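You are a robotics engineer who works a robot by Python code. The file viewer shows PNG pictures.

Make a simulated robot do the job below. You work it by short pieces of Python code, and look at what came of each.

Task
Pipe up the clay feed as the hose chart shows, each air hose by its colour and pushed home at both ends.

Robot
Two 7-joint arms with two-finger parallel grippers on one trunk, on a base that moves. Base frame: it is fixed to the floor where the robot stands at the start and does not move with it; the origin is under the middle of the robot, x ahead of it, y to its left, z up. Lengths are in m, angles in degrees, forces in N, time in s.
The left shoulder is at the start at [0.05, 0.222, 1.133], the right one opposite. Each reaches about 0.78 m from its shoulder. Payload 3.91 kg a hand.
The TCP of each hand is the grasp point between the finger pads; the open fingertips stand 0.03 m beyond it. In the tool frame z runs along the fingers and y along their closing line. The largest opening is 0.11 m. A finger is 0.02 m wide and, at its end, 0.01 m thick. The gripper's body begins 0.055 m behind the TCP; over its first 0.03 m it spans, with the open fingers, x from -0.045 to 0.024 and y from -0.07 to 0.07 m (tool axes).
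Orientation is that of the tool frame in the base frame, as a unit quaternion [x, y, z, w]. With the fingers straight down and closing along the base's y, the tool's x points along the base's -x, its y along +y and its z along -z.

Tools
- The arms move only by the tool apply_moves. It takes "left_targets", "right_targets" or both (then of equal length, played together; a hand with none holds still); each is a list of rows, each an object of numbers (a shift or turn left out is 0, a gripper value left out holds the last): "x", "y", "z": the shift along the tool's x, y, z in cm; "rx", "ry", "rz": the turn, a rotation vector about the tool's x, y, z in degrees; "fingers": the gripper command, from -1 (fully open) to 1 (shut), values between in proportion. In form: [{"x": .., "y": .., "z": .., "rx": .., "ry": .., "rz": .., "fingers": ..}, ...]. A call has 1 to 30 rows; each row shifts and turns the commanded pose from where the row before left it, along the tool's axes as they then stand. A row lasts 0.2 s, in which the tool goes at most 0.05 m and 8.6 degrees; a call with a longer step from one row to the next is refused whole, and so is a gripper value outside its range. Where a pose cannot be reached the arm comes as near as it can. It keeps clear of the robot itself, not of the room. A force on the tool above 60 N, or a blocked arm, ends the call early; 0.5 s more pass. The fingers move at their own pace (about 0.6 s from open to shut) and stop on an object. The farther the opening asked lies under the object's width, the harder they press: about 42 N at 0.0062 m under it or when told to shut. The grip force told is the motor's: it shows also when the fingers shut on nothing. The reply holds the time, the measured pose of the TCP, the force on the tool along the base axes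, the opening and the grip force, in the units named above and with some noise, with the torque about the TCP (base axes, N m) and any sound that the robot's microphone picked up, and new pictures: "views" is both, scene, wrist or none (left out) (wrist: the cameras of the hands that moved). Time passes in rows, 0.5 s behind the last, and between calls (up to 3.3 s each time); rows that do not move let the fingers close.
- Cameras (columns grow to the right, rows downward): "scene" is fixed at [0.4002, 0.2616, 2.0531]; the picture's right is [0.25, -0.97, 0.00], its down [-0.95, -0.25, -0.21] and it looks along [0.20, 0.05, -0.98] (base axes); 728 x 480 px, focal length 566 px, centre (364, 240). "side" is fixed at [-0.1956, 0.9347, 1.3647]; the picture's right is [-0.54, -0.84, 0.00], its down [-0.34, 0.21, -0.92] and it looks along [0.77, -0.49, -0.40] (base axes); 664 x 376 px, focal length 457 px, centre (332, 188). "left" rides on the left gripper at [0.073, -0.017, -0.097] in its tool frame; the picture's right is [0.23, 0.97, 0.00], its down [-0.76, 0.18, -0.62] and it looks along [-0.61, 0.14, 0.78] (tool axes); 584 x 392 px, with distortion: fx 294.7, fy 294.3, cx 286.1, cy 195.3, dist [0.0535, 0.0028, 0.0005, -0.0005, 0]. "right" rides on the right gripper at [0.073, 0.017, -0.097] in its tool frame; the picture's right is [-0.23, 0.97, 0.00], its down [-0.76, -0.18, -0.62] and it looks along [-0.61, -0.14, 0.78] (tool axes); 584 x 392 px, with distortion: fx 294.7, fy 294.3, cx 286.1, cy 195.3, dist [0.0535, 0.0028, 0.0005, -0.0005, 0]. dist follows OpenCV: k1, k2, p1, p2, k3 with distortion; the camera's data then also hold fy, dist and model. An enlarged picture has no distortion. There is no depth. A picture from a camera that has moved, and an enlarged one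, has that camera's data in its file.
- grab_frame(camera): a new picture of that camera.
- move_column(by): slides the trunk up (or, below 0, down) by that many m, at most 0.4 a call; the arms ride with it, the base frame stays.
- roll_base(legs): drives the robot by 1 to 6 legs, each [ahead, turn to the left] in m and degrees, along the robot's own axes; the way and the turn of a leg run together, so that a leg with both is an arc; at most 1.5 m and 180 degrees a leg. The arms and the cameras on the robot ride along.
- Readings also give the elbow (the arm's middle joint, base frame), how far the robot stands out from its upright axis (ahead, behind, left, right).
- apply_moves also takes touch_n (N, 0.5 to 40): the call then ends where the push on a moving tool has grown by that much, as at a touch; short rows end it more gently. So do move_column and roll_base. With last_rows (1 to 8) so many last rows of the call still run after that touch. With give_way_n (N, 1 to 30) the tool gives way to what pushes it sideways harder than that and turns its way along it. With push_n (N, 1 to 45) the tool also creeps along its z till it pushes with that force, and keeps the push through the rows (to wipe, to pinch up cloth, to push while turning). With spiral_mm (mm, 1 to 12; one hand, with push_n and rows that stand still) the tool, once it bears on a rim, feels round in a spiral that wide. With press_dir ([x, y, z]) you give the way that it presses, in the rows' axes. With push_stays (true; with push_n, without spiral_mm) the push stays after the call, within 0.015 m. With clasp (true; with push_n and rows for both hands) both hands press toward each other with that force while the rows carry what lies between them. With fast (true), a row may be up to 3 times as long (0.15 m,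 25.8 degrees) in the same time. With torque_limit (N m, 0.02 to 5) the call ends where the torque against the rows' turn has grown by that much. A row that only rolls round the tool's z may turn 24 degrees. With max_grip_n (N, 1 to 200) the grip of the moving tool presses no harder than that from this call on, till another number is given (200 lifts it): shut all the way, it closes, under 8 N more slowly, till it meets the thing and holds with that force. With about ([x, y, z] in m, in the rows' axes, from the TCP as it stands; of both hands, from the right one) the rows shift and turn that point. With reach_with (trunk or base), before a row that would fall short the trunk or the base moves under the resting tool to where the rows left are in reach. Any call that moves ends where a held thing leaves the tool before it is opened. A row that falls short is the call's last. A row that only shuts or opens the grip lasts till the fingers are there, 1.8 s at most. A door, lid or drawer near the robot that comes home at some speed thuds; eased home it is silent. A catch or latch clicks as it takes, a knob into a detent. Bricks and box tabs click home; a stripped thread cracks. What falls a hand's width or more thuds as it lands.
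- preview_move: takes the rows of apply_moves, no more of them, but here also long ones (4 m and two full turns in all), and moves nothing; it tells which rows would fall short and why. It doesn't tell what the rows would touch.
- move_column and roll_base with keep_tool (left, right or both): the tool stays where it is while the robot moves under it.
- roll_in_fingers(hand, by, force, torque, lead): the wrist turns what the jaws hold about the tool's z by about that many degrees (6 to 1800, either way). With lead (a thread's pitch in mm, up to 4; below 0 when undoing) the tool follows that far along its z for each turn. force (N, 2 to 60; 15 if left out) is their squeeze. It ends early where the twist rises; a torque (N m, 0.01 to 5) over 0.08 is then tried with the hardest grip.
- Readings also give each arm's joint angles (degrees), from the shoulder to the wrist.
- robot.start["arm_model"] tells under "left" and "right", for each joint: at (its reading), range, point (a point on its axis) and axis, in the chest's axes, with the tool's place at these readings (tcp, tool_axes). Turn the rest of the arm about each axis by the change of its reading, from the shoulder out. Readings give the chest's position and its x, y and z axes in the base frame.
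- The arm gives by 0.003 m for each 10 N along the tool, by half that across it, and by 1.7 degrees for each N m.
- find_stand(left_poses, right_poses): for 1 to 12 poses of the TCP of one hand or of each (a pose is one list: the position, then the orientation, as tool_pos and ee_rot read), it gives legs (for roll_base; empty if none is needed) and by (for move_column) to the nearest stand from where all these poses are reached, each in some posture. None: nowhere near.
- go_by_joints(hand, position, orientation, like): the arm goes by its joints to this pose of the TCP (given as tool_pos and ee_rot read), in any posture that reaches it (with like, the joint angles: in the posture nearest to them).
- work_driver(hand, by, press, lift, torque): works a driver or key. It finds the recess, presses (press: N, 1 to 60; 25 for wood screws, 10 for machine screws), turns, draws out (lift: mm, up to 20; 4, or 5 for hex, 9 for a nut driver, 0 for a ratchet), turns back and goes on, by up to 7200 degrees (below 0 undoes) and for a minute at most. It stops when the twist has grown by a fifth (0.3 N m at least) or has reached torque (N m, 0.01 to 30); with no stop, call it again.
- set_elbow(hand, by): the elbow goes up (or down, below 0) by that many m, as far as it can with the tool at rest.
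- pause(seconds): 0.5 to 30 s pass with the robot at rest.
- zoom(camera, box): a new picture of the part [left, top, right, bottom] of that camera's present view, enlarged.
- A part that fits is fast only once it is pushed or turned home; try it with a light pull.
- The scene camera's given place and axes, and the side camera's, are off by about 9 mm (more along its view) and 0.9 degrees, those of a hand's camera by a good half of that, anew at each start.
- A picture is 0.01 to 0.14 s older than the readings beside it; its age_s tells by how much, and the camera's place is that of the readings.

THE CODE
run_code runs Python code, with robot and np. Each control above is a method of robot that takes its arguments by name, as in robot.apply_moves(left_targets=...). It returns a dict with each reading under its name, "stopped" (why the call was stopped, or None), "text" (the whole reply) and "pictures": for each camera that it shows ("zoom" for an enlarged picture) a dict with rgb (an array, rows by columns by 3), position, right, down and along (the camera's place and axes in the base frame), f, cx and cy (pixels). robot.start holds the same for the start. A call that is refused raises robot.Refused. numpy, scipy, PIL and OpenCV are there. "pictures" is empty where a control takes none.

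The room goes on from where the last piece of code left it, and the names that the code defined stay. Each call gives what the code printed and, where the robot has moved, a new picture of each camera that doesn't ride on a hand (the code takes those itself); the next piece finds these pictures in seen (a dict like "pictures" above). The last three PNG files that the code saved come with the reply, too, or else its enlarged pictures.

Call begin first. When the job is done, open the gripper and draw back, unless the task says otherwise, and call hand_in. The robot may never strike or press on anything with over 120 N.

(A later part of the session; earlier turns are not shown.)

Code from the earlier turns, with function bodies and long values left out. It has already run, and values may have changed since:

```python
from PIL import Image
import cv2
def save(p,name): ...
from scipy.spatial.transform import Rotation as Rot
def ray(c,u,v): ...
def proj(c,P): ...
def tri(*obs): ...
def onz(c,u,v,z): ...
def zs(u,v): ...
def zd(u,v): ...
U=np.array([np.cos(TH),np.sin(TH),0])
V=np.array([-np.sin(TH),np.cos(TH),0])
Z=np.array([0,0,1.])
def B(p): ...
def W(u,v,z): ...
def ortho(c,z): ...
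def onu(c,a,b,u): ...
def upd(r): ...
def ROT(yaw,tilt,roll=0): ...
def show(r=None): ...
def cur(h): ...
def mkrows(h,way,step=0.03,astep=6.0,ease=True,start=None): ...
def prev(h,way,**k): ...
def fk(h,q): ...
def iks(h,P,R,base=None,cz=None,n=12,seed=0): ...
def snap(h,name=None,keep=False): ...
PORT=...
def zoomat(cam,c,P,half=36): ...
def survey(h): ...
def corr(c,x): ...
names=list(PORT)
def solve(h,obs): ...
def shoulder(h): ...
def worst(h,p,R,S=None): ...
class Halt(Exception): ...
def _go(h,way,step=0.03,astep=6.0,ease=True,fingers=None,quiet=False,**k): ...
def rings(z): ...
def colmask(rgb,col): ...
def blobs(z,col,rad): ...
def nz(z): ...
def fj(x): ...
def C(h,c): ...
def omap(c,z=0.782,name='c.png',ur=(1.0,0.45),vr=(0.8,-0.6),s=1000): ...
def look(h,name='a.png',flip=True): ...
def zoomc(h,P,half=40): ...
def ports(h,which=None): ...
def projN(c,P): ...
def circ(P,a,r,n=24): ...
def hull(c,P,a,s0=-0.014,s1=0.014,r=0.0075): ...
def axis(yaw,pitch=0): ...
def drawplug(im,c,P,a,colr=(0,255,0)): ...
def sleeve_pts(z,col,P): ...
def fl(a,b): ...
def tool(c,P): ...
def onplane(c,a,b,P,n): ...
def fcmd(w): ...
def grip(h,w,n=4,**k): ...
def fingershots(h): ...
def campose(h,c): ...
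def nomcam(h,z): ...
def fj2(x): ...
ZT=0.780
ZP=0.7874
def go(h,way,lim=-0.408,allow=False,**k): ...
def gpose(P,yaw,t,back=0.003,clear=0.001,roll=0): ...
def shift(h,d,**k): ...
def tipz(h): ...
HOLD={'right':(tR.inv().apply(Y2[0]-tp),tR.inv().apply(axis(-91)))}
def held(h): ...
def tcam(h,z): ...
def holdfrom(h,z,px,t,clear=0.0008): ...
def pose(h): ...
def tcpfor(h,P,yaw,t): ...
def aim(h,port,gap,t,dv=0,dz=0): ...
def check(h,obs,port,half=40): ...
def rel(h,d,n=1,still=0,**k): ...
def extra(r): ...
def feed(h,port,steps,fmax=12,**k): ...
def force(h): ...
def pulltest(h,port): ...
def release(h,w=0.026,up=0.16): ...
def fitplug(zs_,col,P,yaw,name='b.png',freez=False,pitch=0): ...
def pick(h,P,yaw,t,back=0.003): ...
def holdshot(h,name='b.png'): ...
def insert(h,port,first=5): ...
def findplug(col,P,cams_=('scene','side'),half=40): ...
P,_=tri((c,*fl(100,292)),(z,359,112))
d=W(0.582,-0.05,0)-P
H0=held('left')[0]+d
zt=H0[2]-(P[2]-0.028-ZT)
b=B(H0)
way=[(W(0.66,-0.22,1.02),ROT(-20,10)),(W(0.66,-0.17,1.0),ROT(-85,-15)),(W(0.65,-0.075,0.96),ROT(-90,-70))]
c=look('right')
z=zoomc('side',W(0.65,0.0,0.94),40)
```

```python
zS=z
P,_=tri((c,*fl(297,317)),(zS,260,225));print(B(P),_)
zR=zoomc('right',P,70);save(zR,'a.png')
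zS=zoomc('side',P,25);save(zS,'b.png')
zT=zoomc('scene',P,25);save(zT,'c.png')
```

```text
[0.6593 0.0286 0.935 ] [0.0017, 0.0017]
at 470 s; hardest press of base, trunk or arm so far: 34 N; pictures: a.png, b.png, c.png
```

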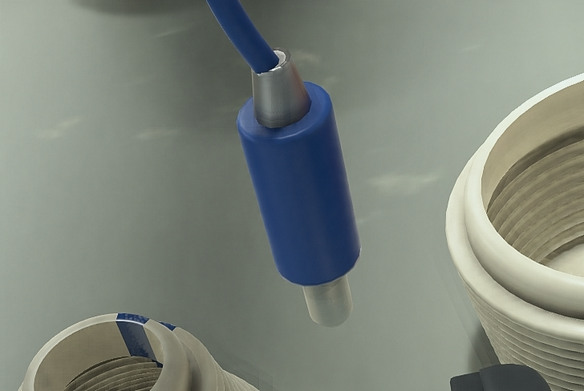

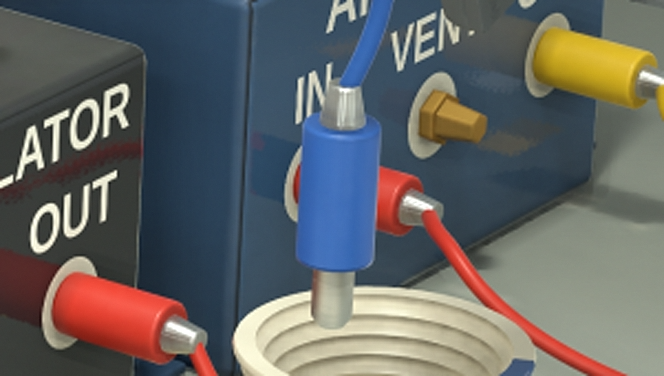

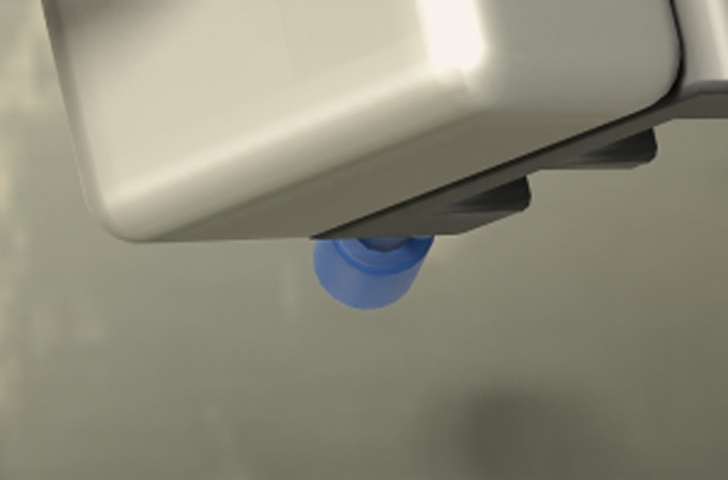

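```python
Pt,e1=tri((zR,329,305),(zS,331,308));Pb,e2=tri((zR,270,61),(zS,343,86));Pr,e3=tri((zR,285,112),(zS,342,127));Pf,e4=tri((zR,318,256),(zS,335,258))
for p_,e in((Pt,e1),(Pf,e4),(Pr,e3),(Pb,e2)): print(B(p_),e)
print(B(tri((zR,318,256),(zS,335,258),(zT,365,260))[0]))
a=(Pt-Pb)/np.linalg.norm(Pt-Pb);print(B(a),np.linalg.norm(Pt-Pb),np.linalg.norm(Pf-Pr))
Pc=(Pf+Pr)/2
o,d=ray(zR,301,188);Pc=o+d*((Pc-o)@d);print(B(Pc))
HOLD['right']=(np.array([-0.0028,0,0.0255]),np.array([-np.cos(np.radians(20)),0,np.sin(np.radians(20))]))
R0=ROT(-90,-70);Rg=Rot.align_vectors([a],[R0.apply(HOLD['right'][1])])[0]*R0
pg=Pc-Rg.apply(HOLD['right'][0]);print(np.degrees((R0.inv()*Rg).as_rotvec()))
go('right',(pg-V*0.03,Rg),step=0.01);upd(robot.pause(seconds=0.5))
zR=zoomc('right',Pc,70);im=zR['rgb'].copy();drawplug(im,zR,Pc,a);zS=zoomc('side',Pc,25);im2=zS['rgb'].copy();drawplug(im2,zS,Pc,a)
Image.fromarray(np.hstack([im,cv2.resize(im2,(692,392))])).save('b.png');c=look('right');save(zS,'c.png')
```

```text
[0.6596 0.0283 0.9103] [0.0014, 0.0014]
[0.6596 0.0283 0.921 ] [0.0017, 0.0017]
[0.6597 0.0282 0.9483] [0.0017, 0.0017]
[0.6595 0.0284 0.9568] [0.0015, 0.0015]
[0.6594 0.0278 0.921 ]
[ 0.0019 -0.0025 -1.    ] 0.046490805354007535 0.02734402424213003
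[0.6609 0.0288 0.9354]
[-0.0363 -0.1455 -0.0996]
right err mm [-0.4  0.4  0.3] deg 0.4 F [ 0.5  0.8 -0.6] w 0.0495 el [ 0.42 -0.36  1.07] q [ 28  59 -53 105 131 -52  92] None []
Traceback (most recent call last):
  File "code65", line 13, in <module>
    Image.fromarray(np.hstack([im,cv2.resize(im2,(692,392))])).save('b.png');c=look('right');save(zS,'c.png')
                    ~~~~~~~~~^^^^^^^^^^^^^^^^^^^^^^^^^^^^^^^^
ValueError: all the input array dimensions except for the concatenation axis must match exactly, but along dimension 0, the array at index 0 has size 391 and the array at index 1 has size 392
at 473 s; hardest press of base, trunk or arm so far: 34 N; pictures: scene, side, 876_zoom.png, 877_zoom.png
```

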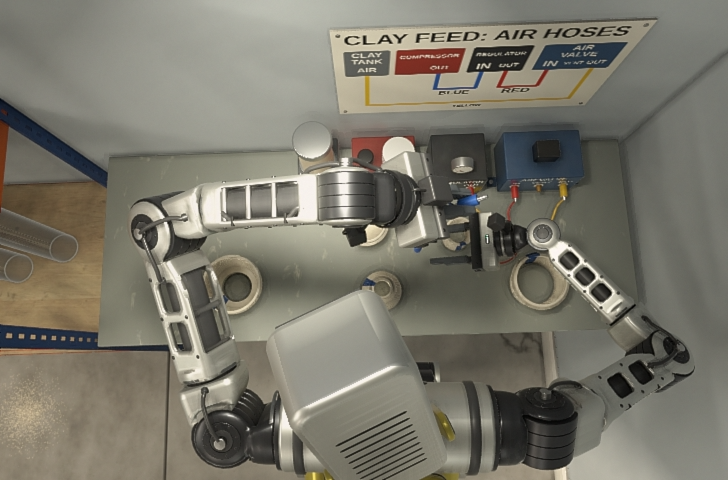

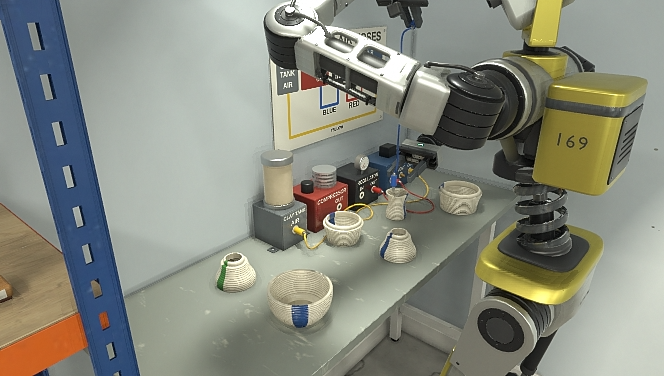

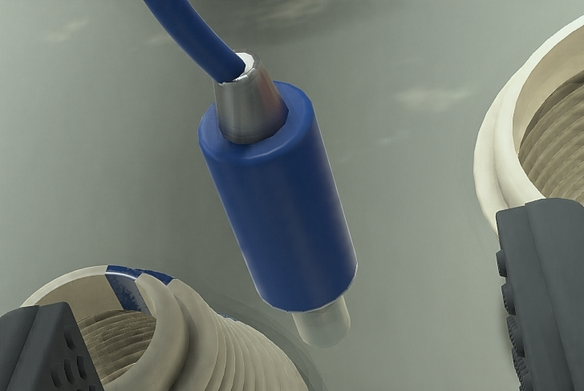

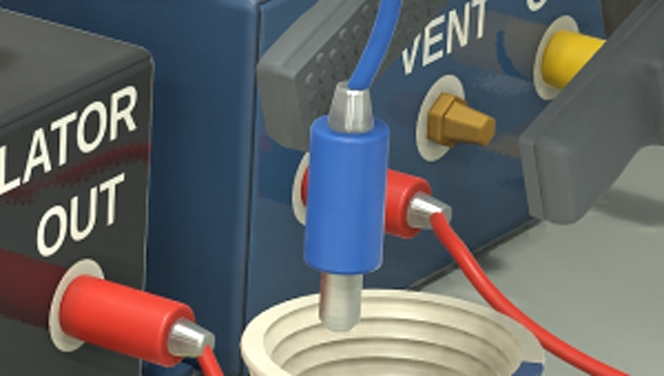

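```python
def stack(*ims): return Image.fromarray(np.hstack([cv2.resize(np.ascontiguousarray(i),(int(i.shape[1]*392/i.shape[0]),392)) for i in ims]))
go('right',(pg,Rg),step=0.006);grip('right',0.03);upd(robot.pause(seconds=0.5))
zR=zoomc('right',Pc,70);im=zR['rgb'].copy();drawplug(im,tcam('right',zR),*HOLD['right']);zS=zoomc('side',Pc,25);im2=zS['rgb'].copy();drawplug(im2,zS,*held('right'))
stack(im,im2).save('b.png')
```

```text
right err mm [-1.6 -0.9 -0.7] deg 0.1 F [-0.5  0.   0.1] w 0.0495 el [ 0.44 -0.35  1.06] q [ 30  56 -55 106 126 -48  97] None []
right width 0.0294 grip 0.0 F [-0.6  1.1 -0.9] None
at 477 s; hardest press of base, trunk or arm so far: 34 N; pictures: scene, side, b.png
```

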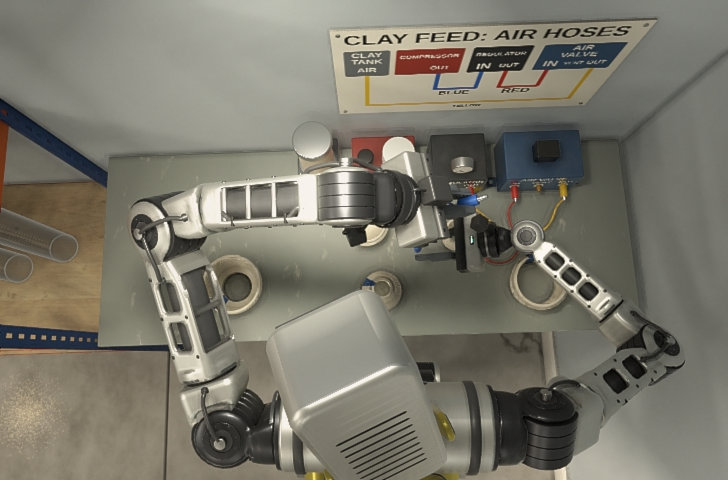

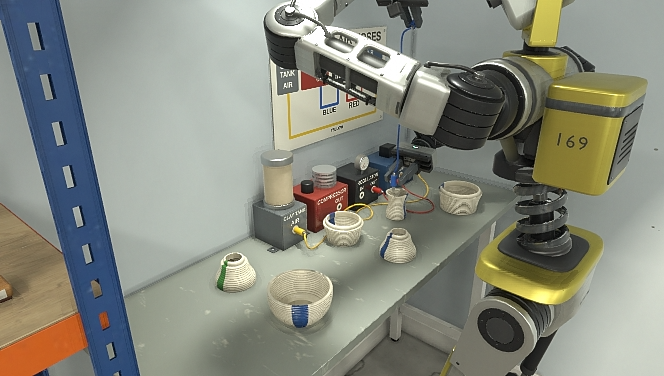

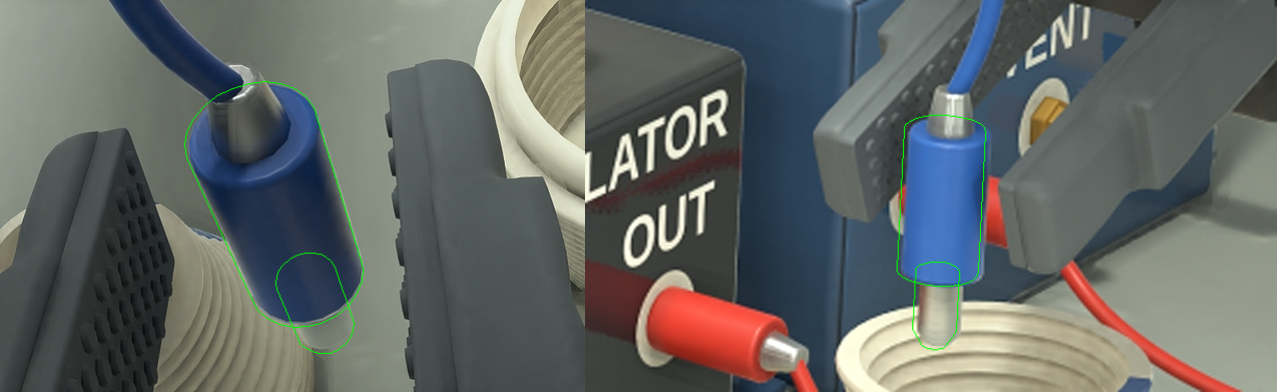

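```python
grip('right',0.018,n=3);grip('right',0.0,n=5)
zR=zoomc('right',Pc,70);im=zR['rgb'].copy();drawplug(im,tcam('right',zR),*HOLD['right']);zS=zoomc('side',Pc,25);im2=zS['rgb'].copy();drawplug(im2,zS,*held('right'))
stack(im,im2).save('b.png')
```

```text
right width 0.0174 grip 0.0 F [ 0.6 -0.6  0.4] None
right width 0.0134 grip 41.8 F [-0.5  0.1 -0.1] None
at 480 s; hardest press of base, trunk or arm so far: 34 N; pictures: scene, side, b.png
```

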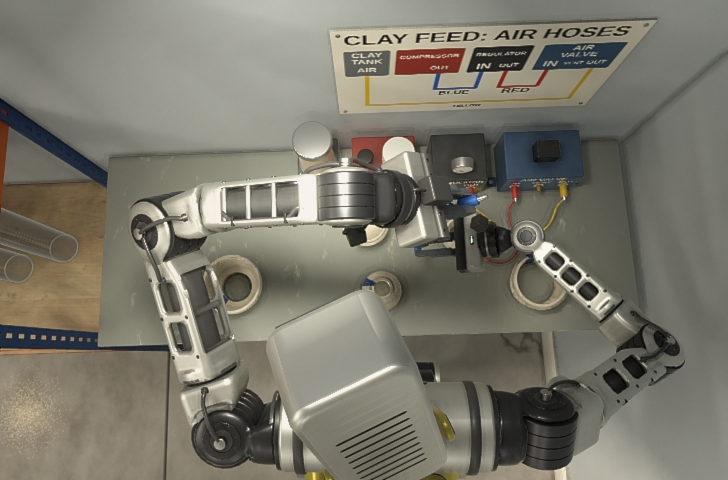

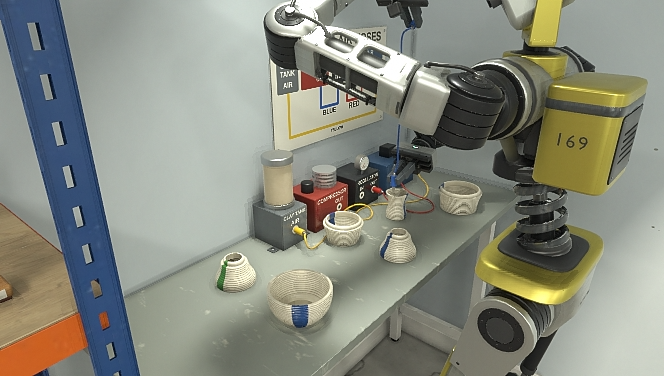

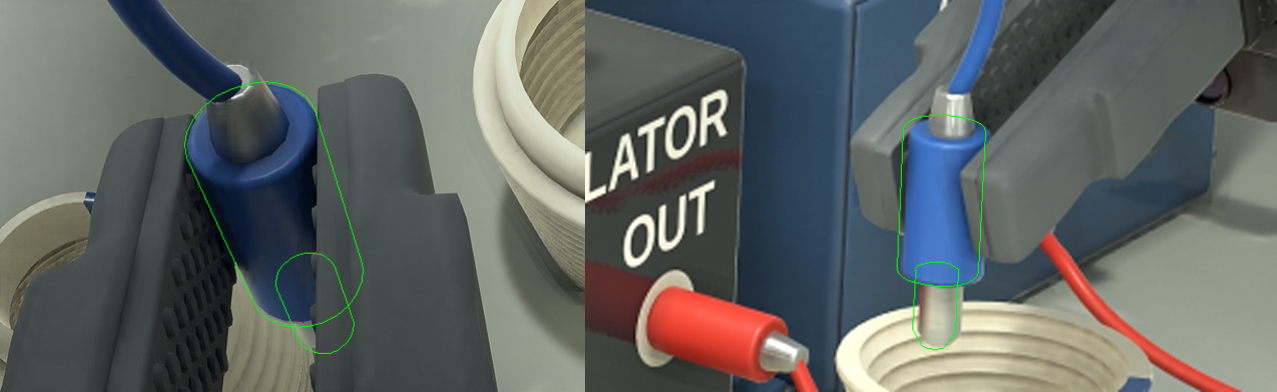

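```python
def barbs():
    a,b=held('left'),held('right');return np.linalg.norm((a[0]-a[1]*0.022)-(b[0]-b[1]*0.022))
print(barbs())
way=[tcpfor('left',W(0.655,0.05,1.23),-75,42),tcpfor('left',W(0.67,0.17,1.13),-60,32),tcpfor('left',W(0.69,0.23,1.02),-40,20)]
prev('left',way)
go('left',way,step=0.012);print(barbs())
way=[tcpfor('right',W(0.67,0.0,0.96),-90,-40),tcpfor('right',W(0.68,-0.01,0.97),-75,-5)]
prev('right',way)
go('right',way,step=0.012);print(barbs())
z=zoomc('side',W(0.68,0.1,0.95),90);save(z,'b.png');c=look('right')
```

```text
0.34600194012254604
every row is in reach
left err mm [-0.8 -0.   0.1] deg 0.5 F [ 0.3  0.7 -0.1] w 0.0134 el [0.56 0.56 1.2 ] q [ 88  54 -85 131  78 -78  40] None []
0.2257401634145263
every row is in reach
right err mm [ 1.  -0.5 -0.1] deg 0.2 F [-0.2 -0.1 -0.4] w 0.0134 el [ 0.57 -0.29  1.15] q [ 74  39 -77 114  83 -94 146] None []
0.23870586565408392
at 493 s; hardest press of base, trunk or arm so far: 34 N; pictures: scene, side, b.png, a.png
```

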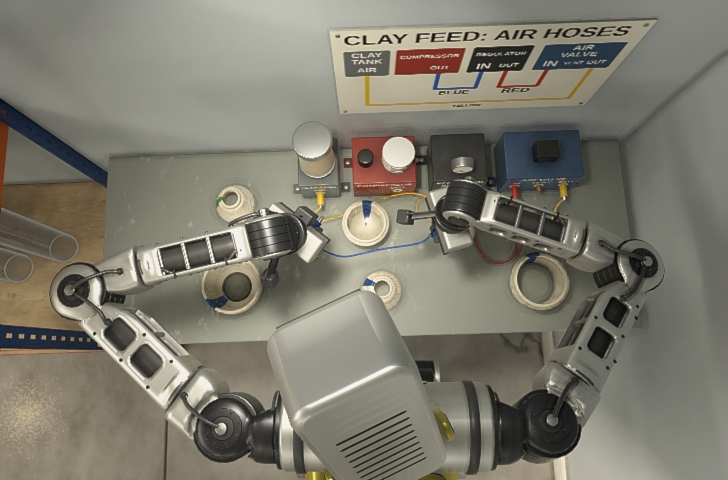

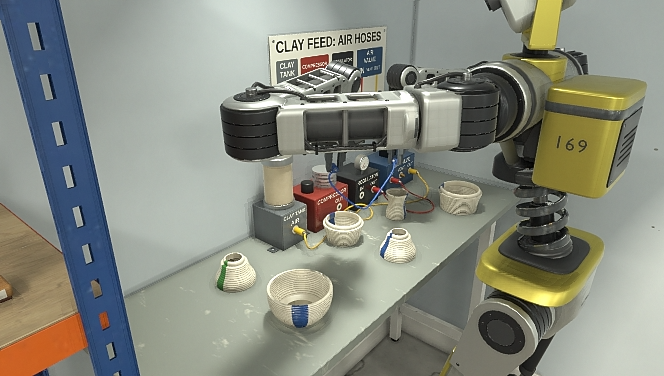

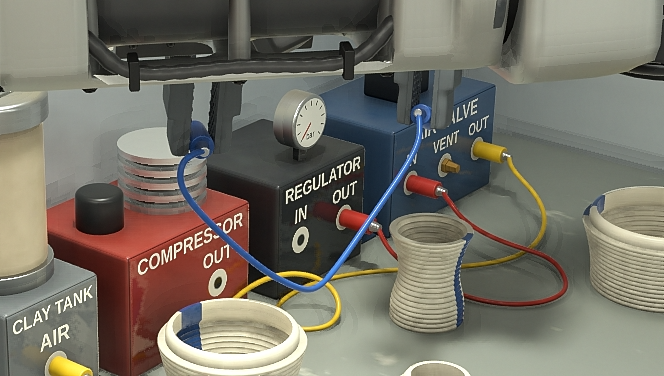

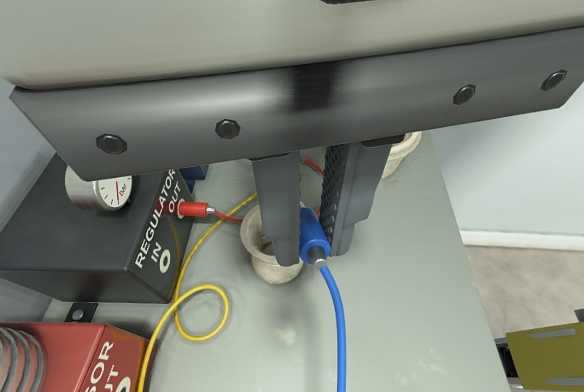

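```python
go('right',tcpfor('right',W(0.73,-0.02,0.96),0,20),step=0.012);print(barbs())
go('left',tcpfor('left',W(0.73,0.185,0.975),-50,15),step=0.012);print(barbs())
go('right',[tcpfor('right',W(0.776,-0.04,0.905),0,20),tcpfor('right',W(0.777,-0.046,0.85),0,20)],step=0.01);print(barbs())
go('right',aim('right','regin',0.008,20,dz=0.0006),step=0.008,touch_n=6);print(barbs())
check('right','side','regin',15)
c=look('left');z=zoomc('side',W(0.72,0.05,0.86),70);save(z,'c.png')
```

```text
right err mm [-0.7  0.9 -0.4] deg 0.4 F [-0.2 -0.2  0.5] w 0.0134 el [ 0.57 -0.29  1.17] q [ 80  41 -89 120  61 -85  78] None []
0.2720327050076766
left err mm [ 0.2  0.7 -1.5] deg 0.4 F [ 0.3 -0.1  0.2] w 0.0134 el [0.6  0.51 1.19] q [ 84  40 -88 114  78 -76  26] None []
0.22207183411313478
right err mm [ 1.8 -0.4  1.9] deg 0.2 F [-0.   0.3 -0.3] w 0.0134 el [ 0.56 -0.29  1.12] q [ 69  39 -94 103  51 -69  70] None []
0.2809650545486175
right err mm [-0.  -0.6 -1.4] deg 0.3 F [ 0.6 -0.1  0.7] w 0.0134 el [ 0.56 -0.29  1.12] q [ 67  38 -97 100  48 -65  71] None []
0.2962882774060179
tip - port mm [-8.  -0.4 -0.6]
at 506 s; hardest press of base, trunk or arm so far: 34 N; pictures: scene, side, b.png, a.png, c.png
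```

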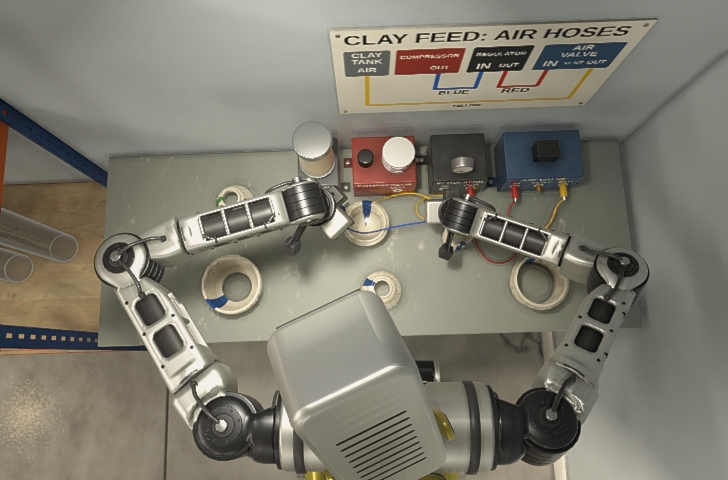

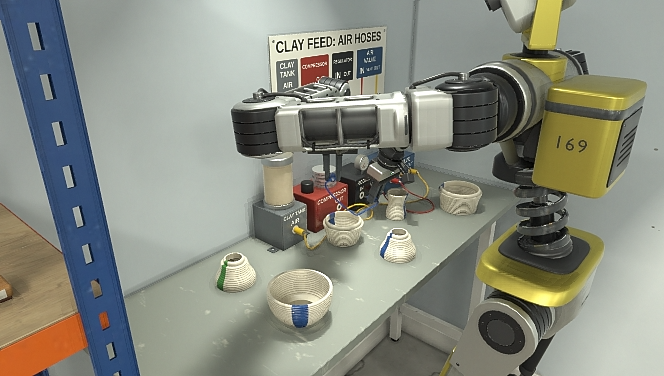

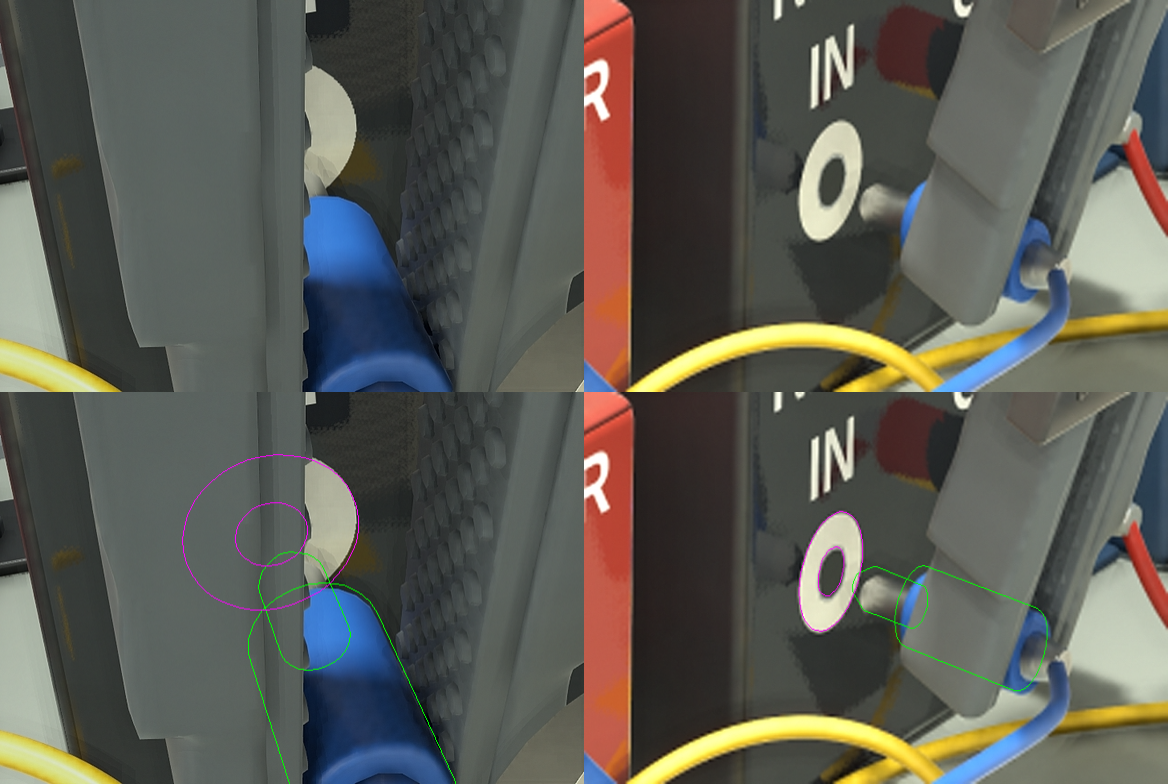

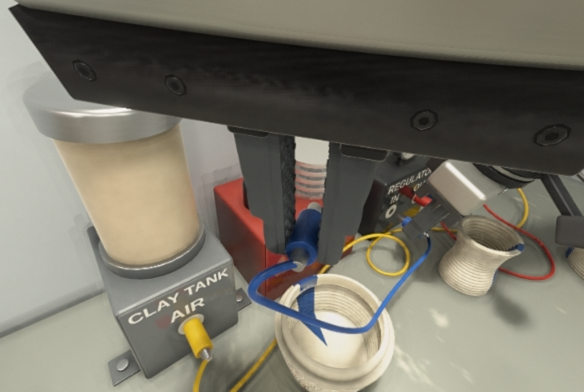

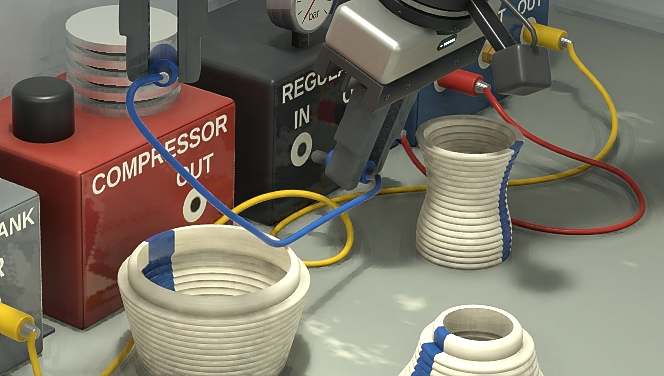

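```python
rel('right',Z*0.0012+V*0.0005)
ok=insert('right','regin');print(ok)
if ok: pulltest('right','regin')
check('right','side','regin',15)
```

```text
tip mm [-1.3 -0.4 -0.2] F [ 0.   0.1 -0.8] None []
tip mm [ 0.7 -0.7 -0. ] F [-0.1  0.4 -0.1] None []
tip mm [1.5 0.2 1. ] F [-0.1  0.9 -0.5] None []
tip mm [3.3 0.4 1.4] F [-0.1 -0.3 -0.4] None []
tip mm [ 5.  -0.1  1.3] F [-4.1 -2.1 -0.1] None []
tip mm [7.  0.1 1.3] F [-3.1 -1.3  1. ] None []
tip mm [ 7.9 -0.1  1.4] F [-3.9 -1.2  1.6] None []
tip mm [9.1 0.1 1.5] F [-6.8 -1.7  1.1] None []
tip mm [10.   0.   1.1] F [-9.4 -2.3  2.4] None []
tip mm [11.4 -0.3  1.3] F [-12.3  -1.4   3. ] None []
tip mm [14.3 -0.1  2. ] F [-9.1 -0.9  1.9] None ['heard: snap']
tip mm [14.7  0.   2.1] F [-13.   -1.    3.4] None []
tip mm [14.1  0.4  1.4] F [-17.7  -2.3   4.3] None []
True
pull: tip [14.6  0.3  1.8] F [-8.   0.5  1.1] []
pull: tip [15.1 -0.3  1.8] F [-0.5 -0.4 -1.3] []
pull: tip [14.2 -0.2  1.4] F [ 4.5  1.5 -2.9] []
rest: tip [14.4  0.4  1.6] F [-4.7  0.5 -1.4] []
tip - port mm [14.5  0.4  1.6]
at 526 s; hardest press of base, trunk or arm so far: 34 N; pictures: scene, side, b.png
```

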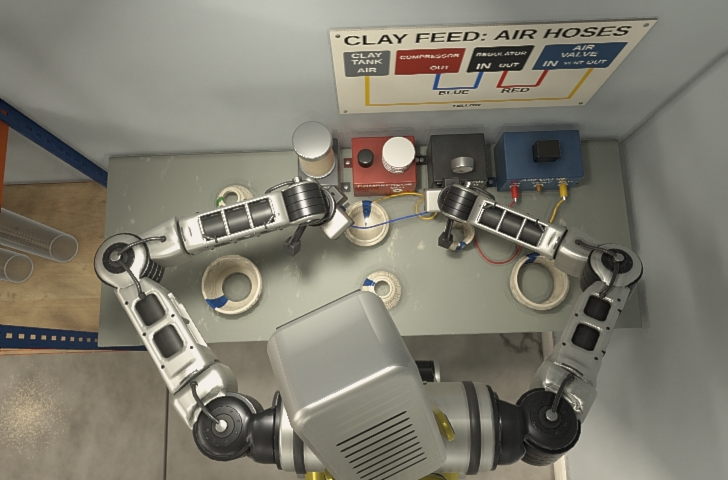

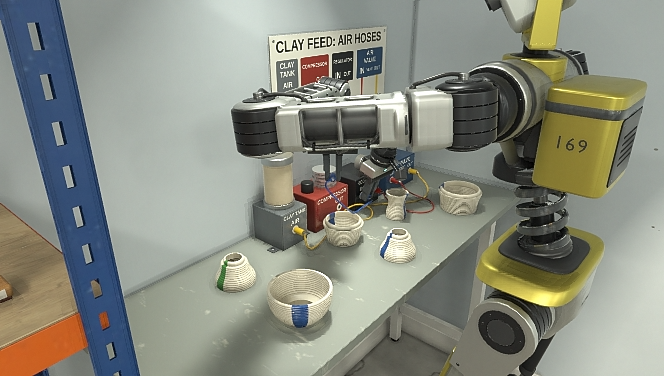

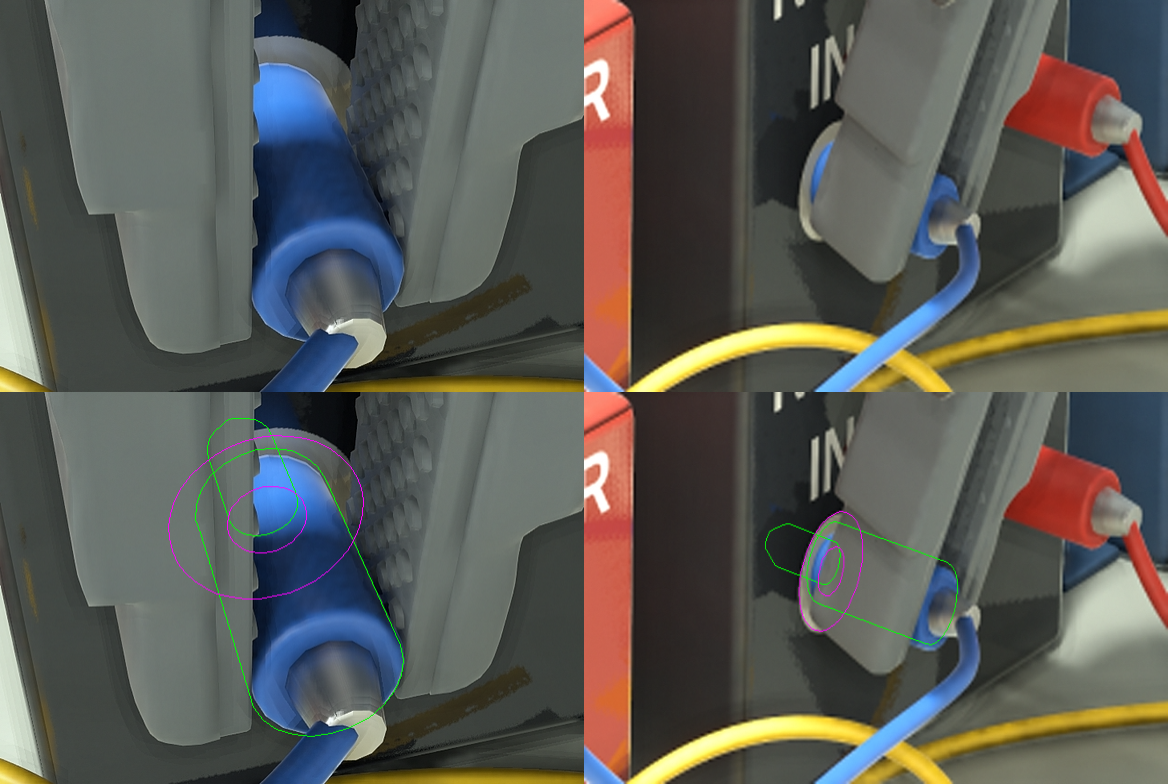

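```python
grip('right',0.026,n=4);p,R=pose('right')
go('right',(p-R.apply([0,0,0.04]),R),step=0.008,touch_n=6)
go('right',[(W(0.74,-0.10,0.96),ROT(0,20)),(W(0.68,-0.24,1.03),ROT(55,30))],step=0.025)
grip('right',0.11)
way=[tcpfor('left',W(0.68,0.10,0.975),-25,20),tcpfor('left',W(0.67,0.02,0.94),0,20),tcpfor('left',W(0.72,0.015,0.885),0,20),tcpfor('left',W(0.775,0.04,0.865),0,20)]
prev('left',way)
go('left',way,step=0.01);upd(robot.pause(seconds=0.5))
z=holdshot('left','b.png');z=zoomc('right',W(0.75,0.03,0.83),90);Image.fromarray(z['rgb'][::-1,::-1]).save('a.png');z=zoomc('side',W(0.72,0.05,0.84),70);save(z,'c.png')
```

```text
right width 0.0262 grip 0.1 F [-0.8 -0.4 -0.2] None
right err mm [-0.5 -1.   0.3] deg 0.1 F [-0.1  0.   0.2] w 0.0262 el [ 0.57 -0.29  1.13] q [ 71  39 -93 101  53 -70  68] None []
right err mm [0.4 1.4 0.9] deg 0.2 F [-0.7 -0.3 -1.1] w 0.0262 el [ 0.35 -0.4   1.2 ] q [ 79  90 -82 114 106 -62 -37] None []
right width 0.1101 grip 0.0 F [-1.1 -0.1 -1. ] None
every row is in reach
left err mm [-0.9 -2.7 -1.1] deg 0.1 F [ 0.1 -0.3 -0.9] w 0.0134 el [0.64 0.32 1.13] q [ 72   2 -97  79  54 -77  86] None []
(array([-0.0028,  0.    ,  0.0275]), array([-0.9397,  0.    ,  0.342 ]))
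at 546 s; hardest press of base, trunk or arm so far: 34 N; pictures: scene, side, b.png, a.png, c.png
```

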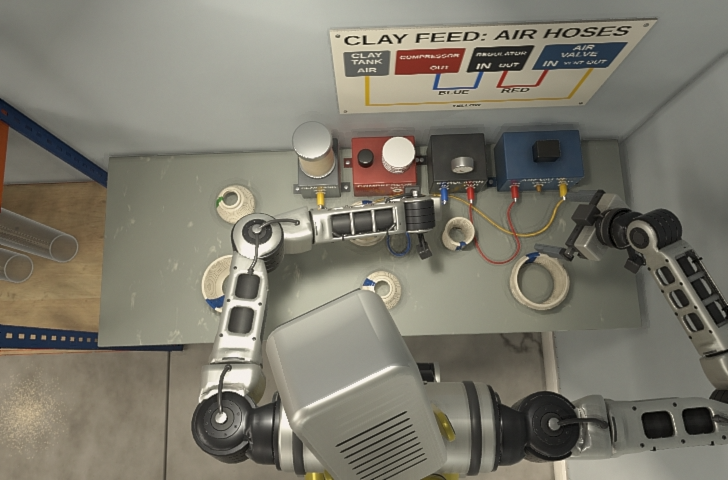

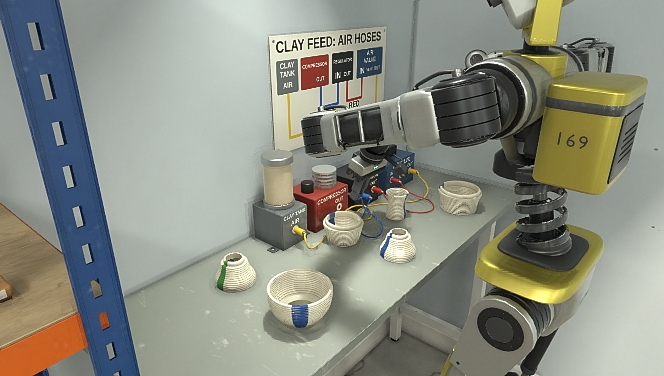

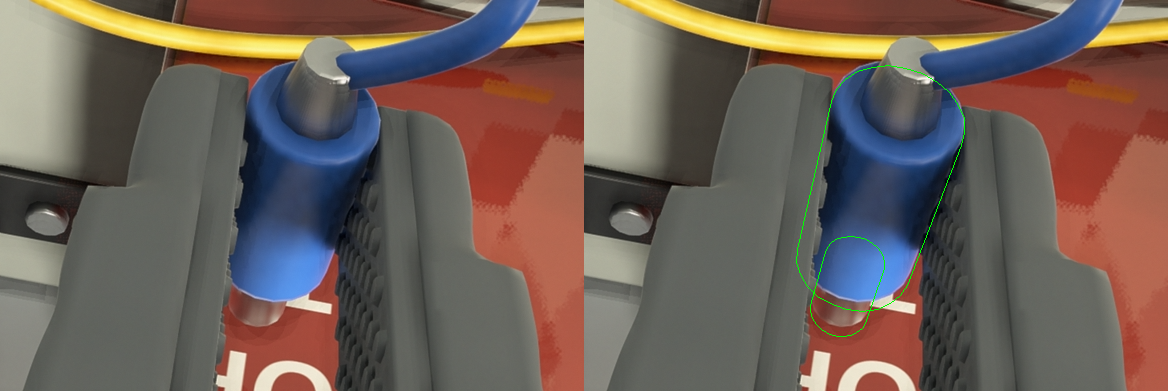

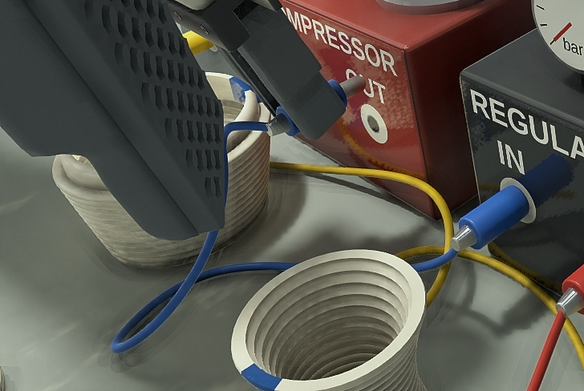

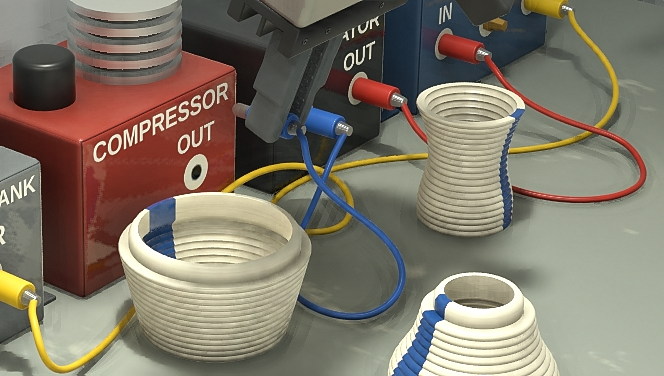

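```python
go('left',[aim('left','comp',0.008,20,dv=-0.012,dz=0.004),aim('left','comp',0.006,20,dz=0.0008)],step=0.006,touch_n=5)
check('left','right','comp',25)
z=zoomc('side',W(0.77,0.06,0.83),35);save(z,'c.png')
```

```text
left err mm [-0.3 -0.   0.2] deg 0.3 F [ 0.9 -0.7 -0.3] w 0.0134 el [0.63 0.33 1.11] q [ 69   4 -99  78  50 -73  86] None []
tip - port mm [-6.4  0.2  1.1]
at 550 s; hardest press of base, trunk or arm so far: 34 N; pictures: scene, side, b.png, c.png
```

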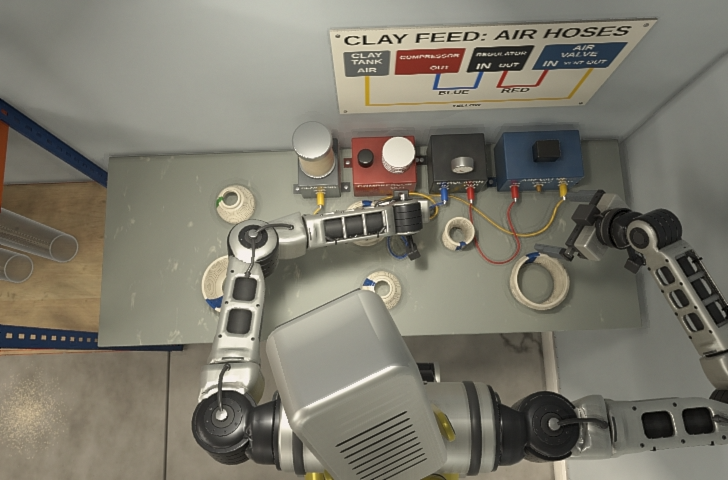

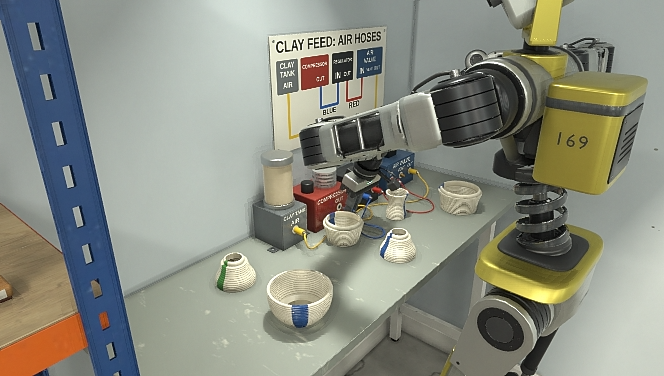

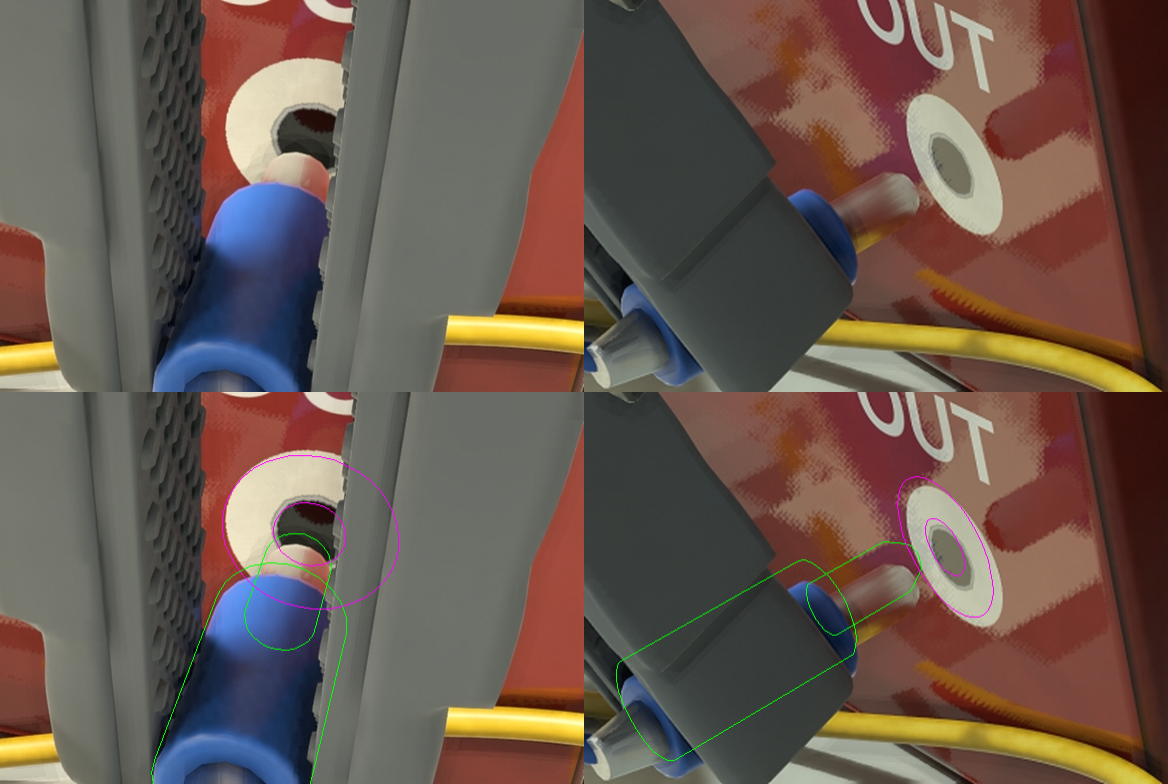

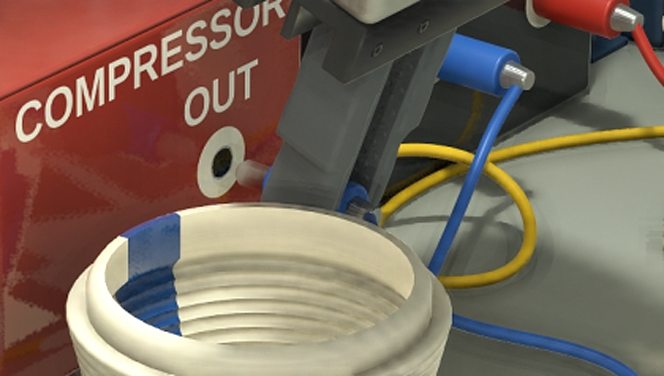

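```python
rel('left',Z*0.0006)
ok=insert('left','comp',first=4);print(ok)
if ok: pulltest('left','comp')
check('left','right','comp',25)
```

```text
tip mm [-1.3  2.6  2. ] F [-0. -1.  0.] None []
tip mm [0.6 1.5 2.4] F [ 0.5 -0.   0.1] None []
tip mm [3.6 0.6 1.7] F [-1.6 -0.1 -2. ] None []
tip mm [5.  0.7 1.9] F [-1.4 -2.3  0. ] None []
tip mm [ 5.6 -0.1  1.5] F [-4.3 -1.8 -0.1] None []
tip mm [7.9 0.5 1.6] F [-2.3 -2.4 -1. ] None []
tip mm [9.1 0.9 1.7] F [-4.6 -2.   0.3] None []
tip mm [9.7 1.7 0.6] F [-6.9 -0.9  1.2] None []
tip mm [9.2 0.3 1.4] F [-9.5  0.6  0.9] None []
tip mm [12.5  0.2  1.5] F [-9.3  0.8  0.9] None []
tip mm [14.9  0.3  1.6] F [-10.4   0.9   0.3] None ['heard: snap']
tip mm [15.   0.4  1.5] F [-14.7   1.    1.8] None []
tip mm [15.   0.4  1.5] F [-16.2   2.    1.9] None []
True
pull: tip [15.5  0.2  1.5] F [-9.2  0.8  1. ] []
pull: tip [14.7  0.1  1.4] F [-0.3 -0.3 -0.9] []
pull: tip [14.5  0.3  1.3] F [ 1.9 -0.  -1.2] []
pull: tip [14.6  0.3  1.4] F [ 2.2 -1.2  0.5] []
pull: tip [15.3  0.   1.7] F [ 4.1 -0.8 -0.6] []
rest: tip [15.1  0.2  1.6] F [-3.4  0.7  0.6] []
tip - port mm [15.1  0.2  1.5]
at 571 s; hardest press of base, trunk or arm so far: 34 N; pictures: scene, side, b.png
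```

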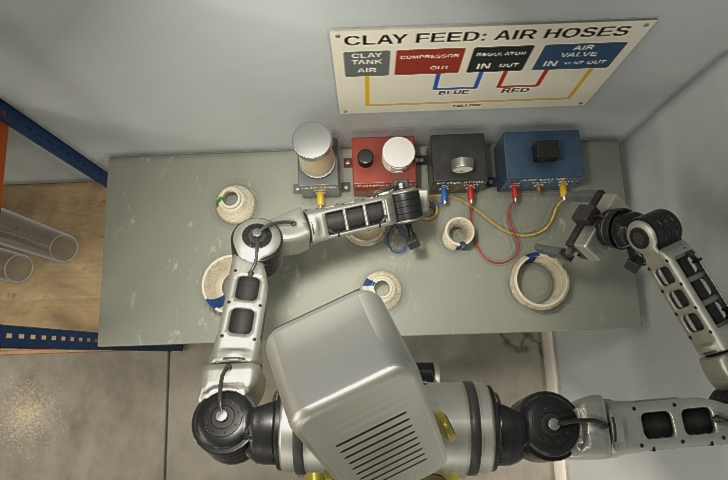

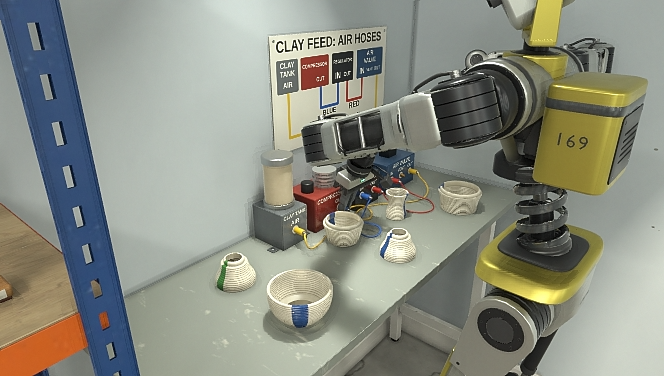

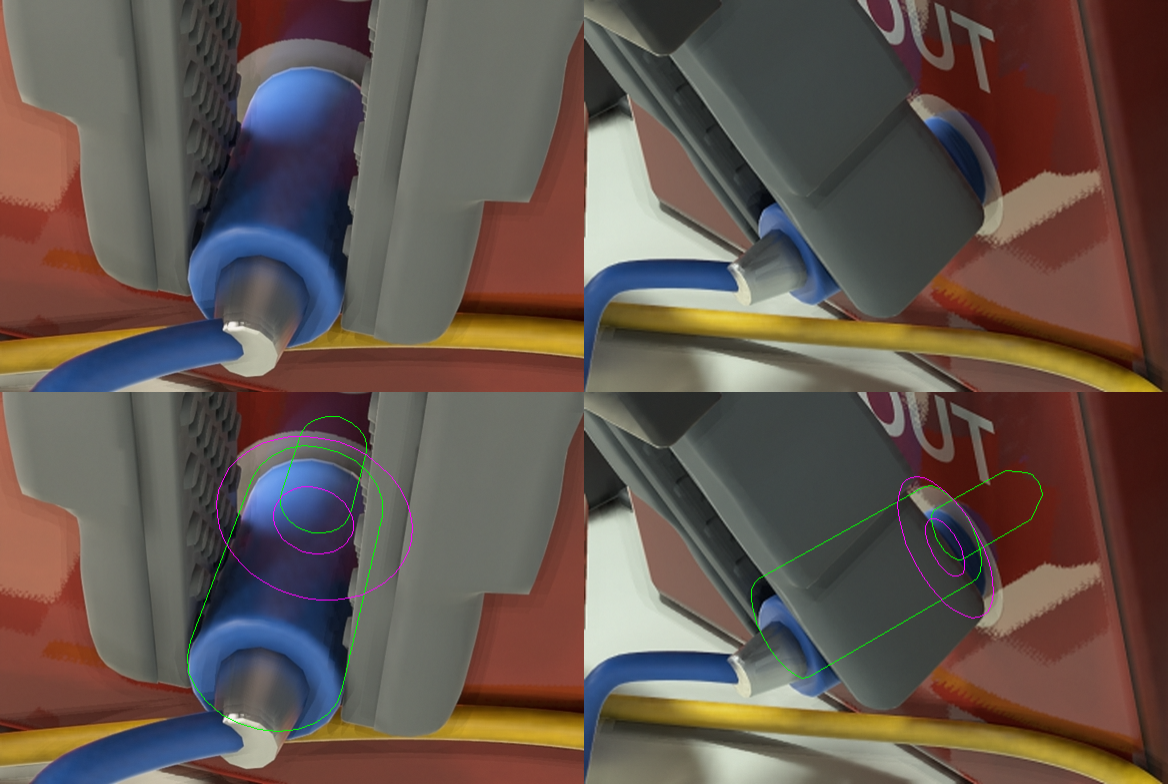

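```python
grip('left',0.024,n=4);p,R=pose('left')
go('left',(p-R.apply([0,0,0.02])+Z*0.025,R),step=0.008,touch_n=6)
go('left',[(W(0.73,0.08,0.98),ROT(0,20)),(W(0.70,0.36,1.04),ROT(-60,28))],step=0.025)
grip('left',0.11);upd(robot.pause(seconds=2))
ims=[]
for n in names:
    cam='left' if n in('tank','comp','regin') else 'right'
    z=zoomc(cam,PORT[n]-U*0.015,{'tank':50,'comp':30,'regin':25,'regout':45,'vin':55,'vout':60}[n])
    ims.append(cv2.resize(np.ascontiguousarray(z['rgb'][::-1,::-1]),(450,302)) if z else np.zeros((302,450,3),'u1'))
Image.fromarray(np.vstack([np.hstack(ims[:3]),np.hstack(ims[3:])])).save('a.png')
z=robot.zoom(camera='scene',box=[280,110,630,320])['pictures']['zoom'];save(z,'b.png')
z=robot.zoom(camera='side',box=[260,150,450,260])['pictures']['zoom'];save(z,'c.png')
```

```text
left width 0.0247 grip 0.0 F [-0.3  0.3  0.4] None
left err mm [ 0.   1.  -0.1] deg 0.1 F [ 0.1 -0.   0. ] w 0.0247 el [0.64 0.33 1.13] q [ 73   5 -96  78  55 -77  82] None []
left err mm [ 1.4 -0.8  1.8] deg 0.3 F [-0.2 -0.1  0.5] w 0.0247 el [0.44 0.62 1.21] q [ 85  80 -86 122  97 -62 -18] None []
left width 0.1101 grip 0.0 F [-0.7 -0.2 -0.6] None
at 583 s; hardest press of base, trunk or arm so far: 34 N; pictures: scene, side, a.png, b.png, c.png
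```

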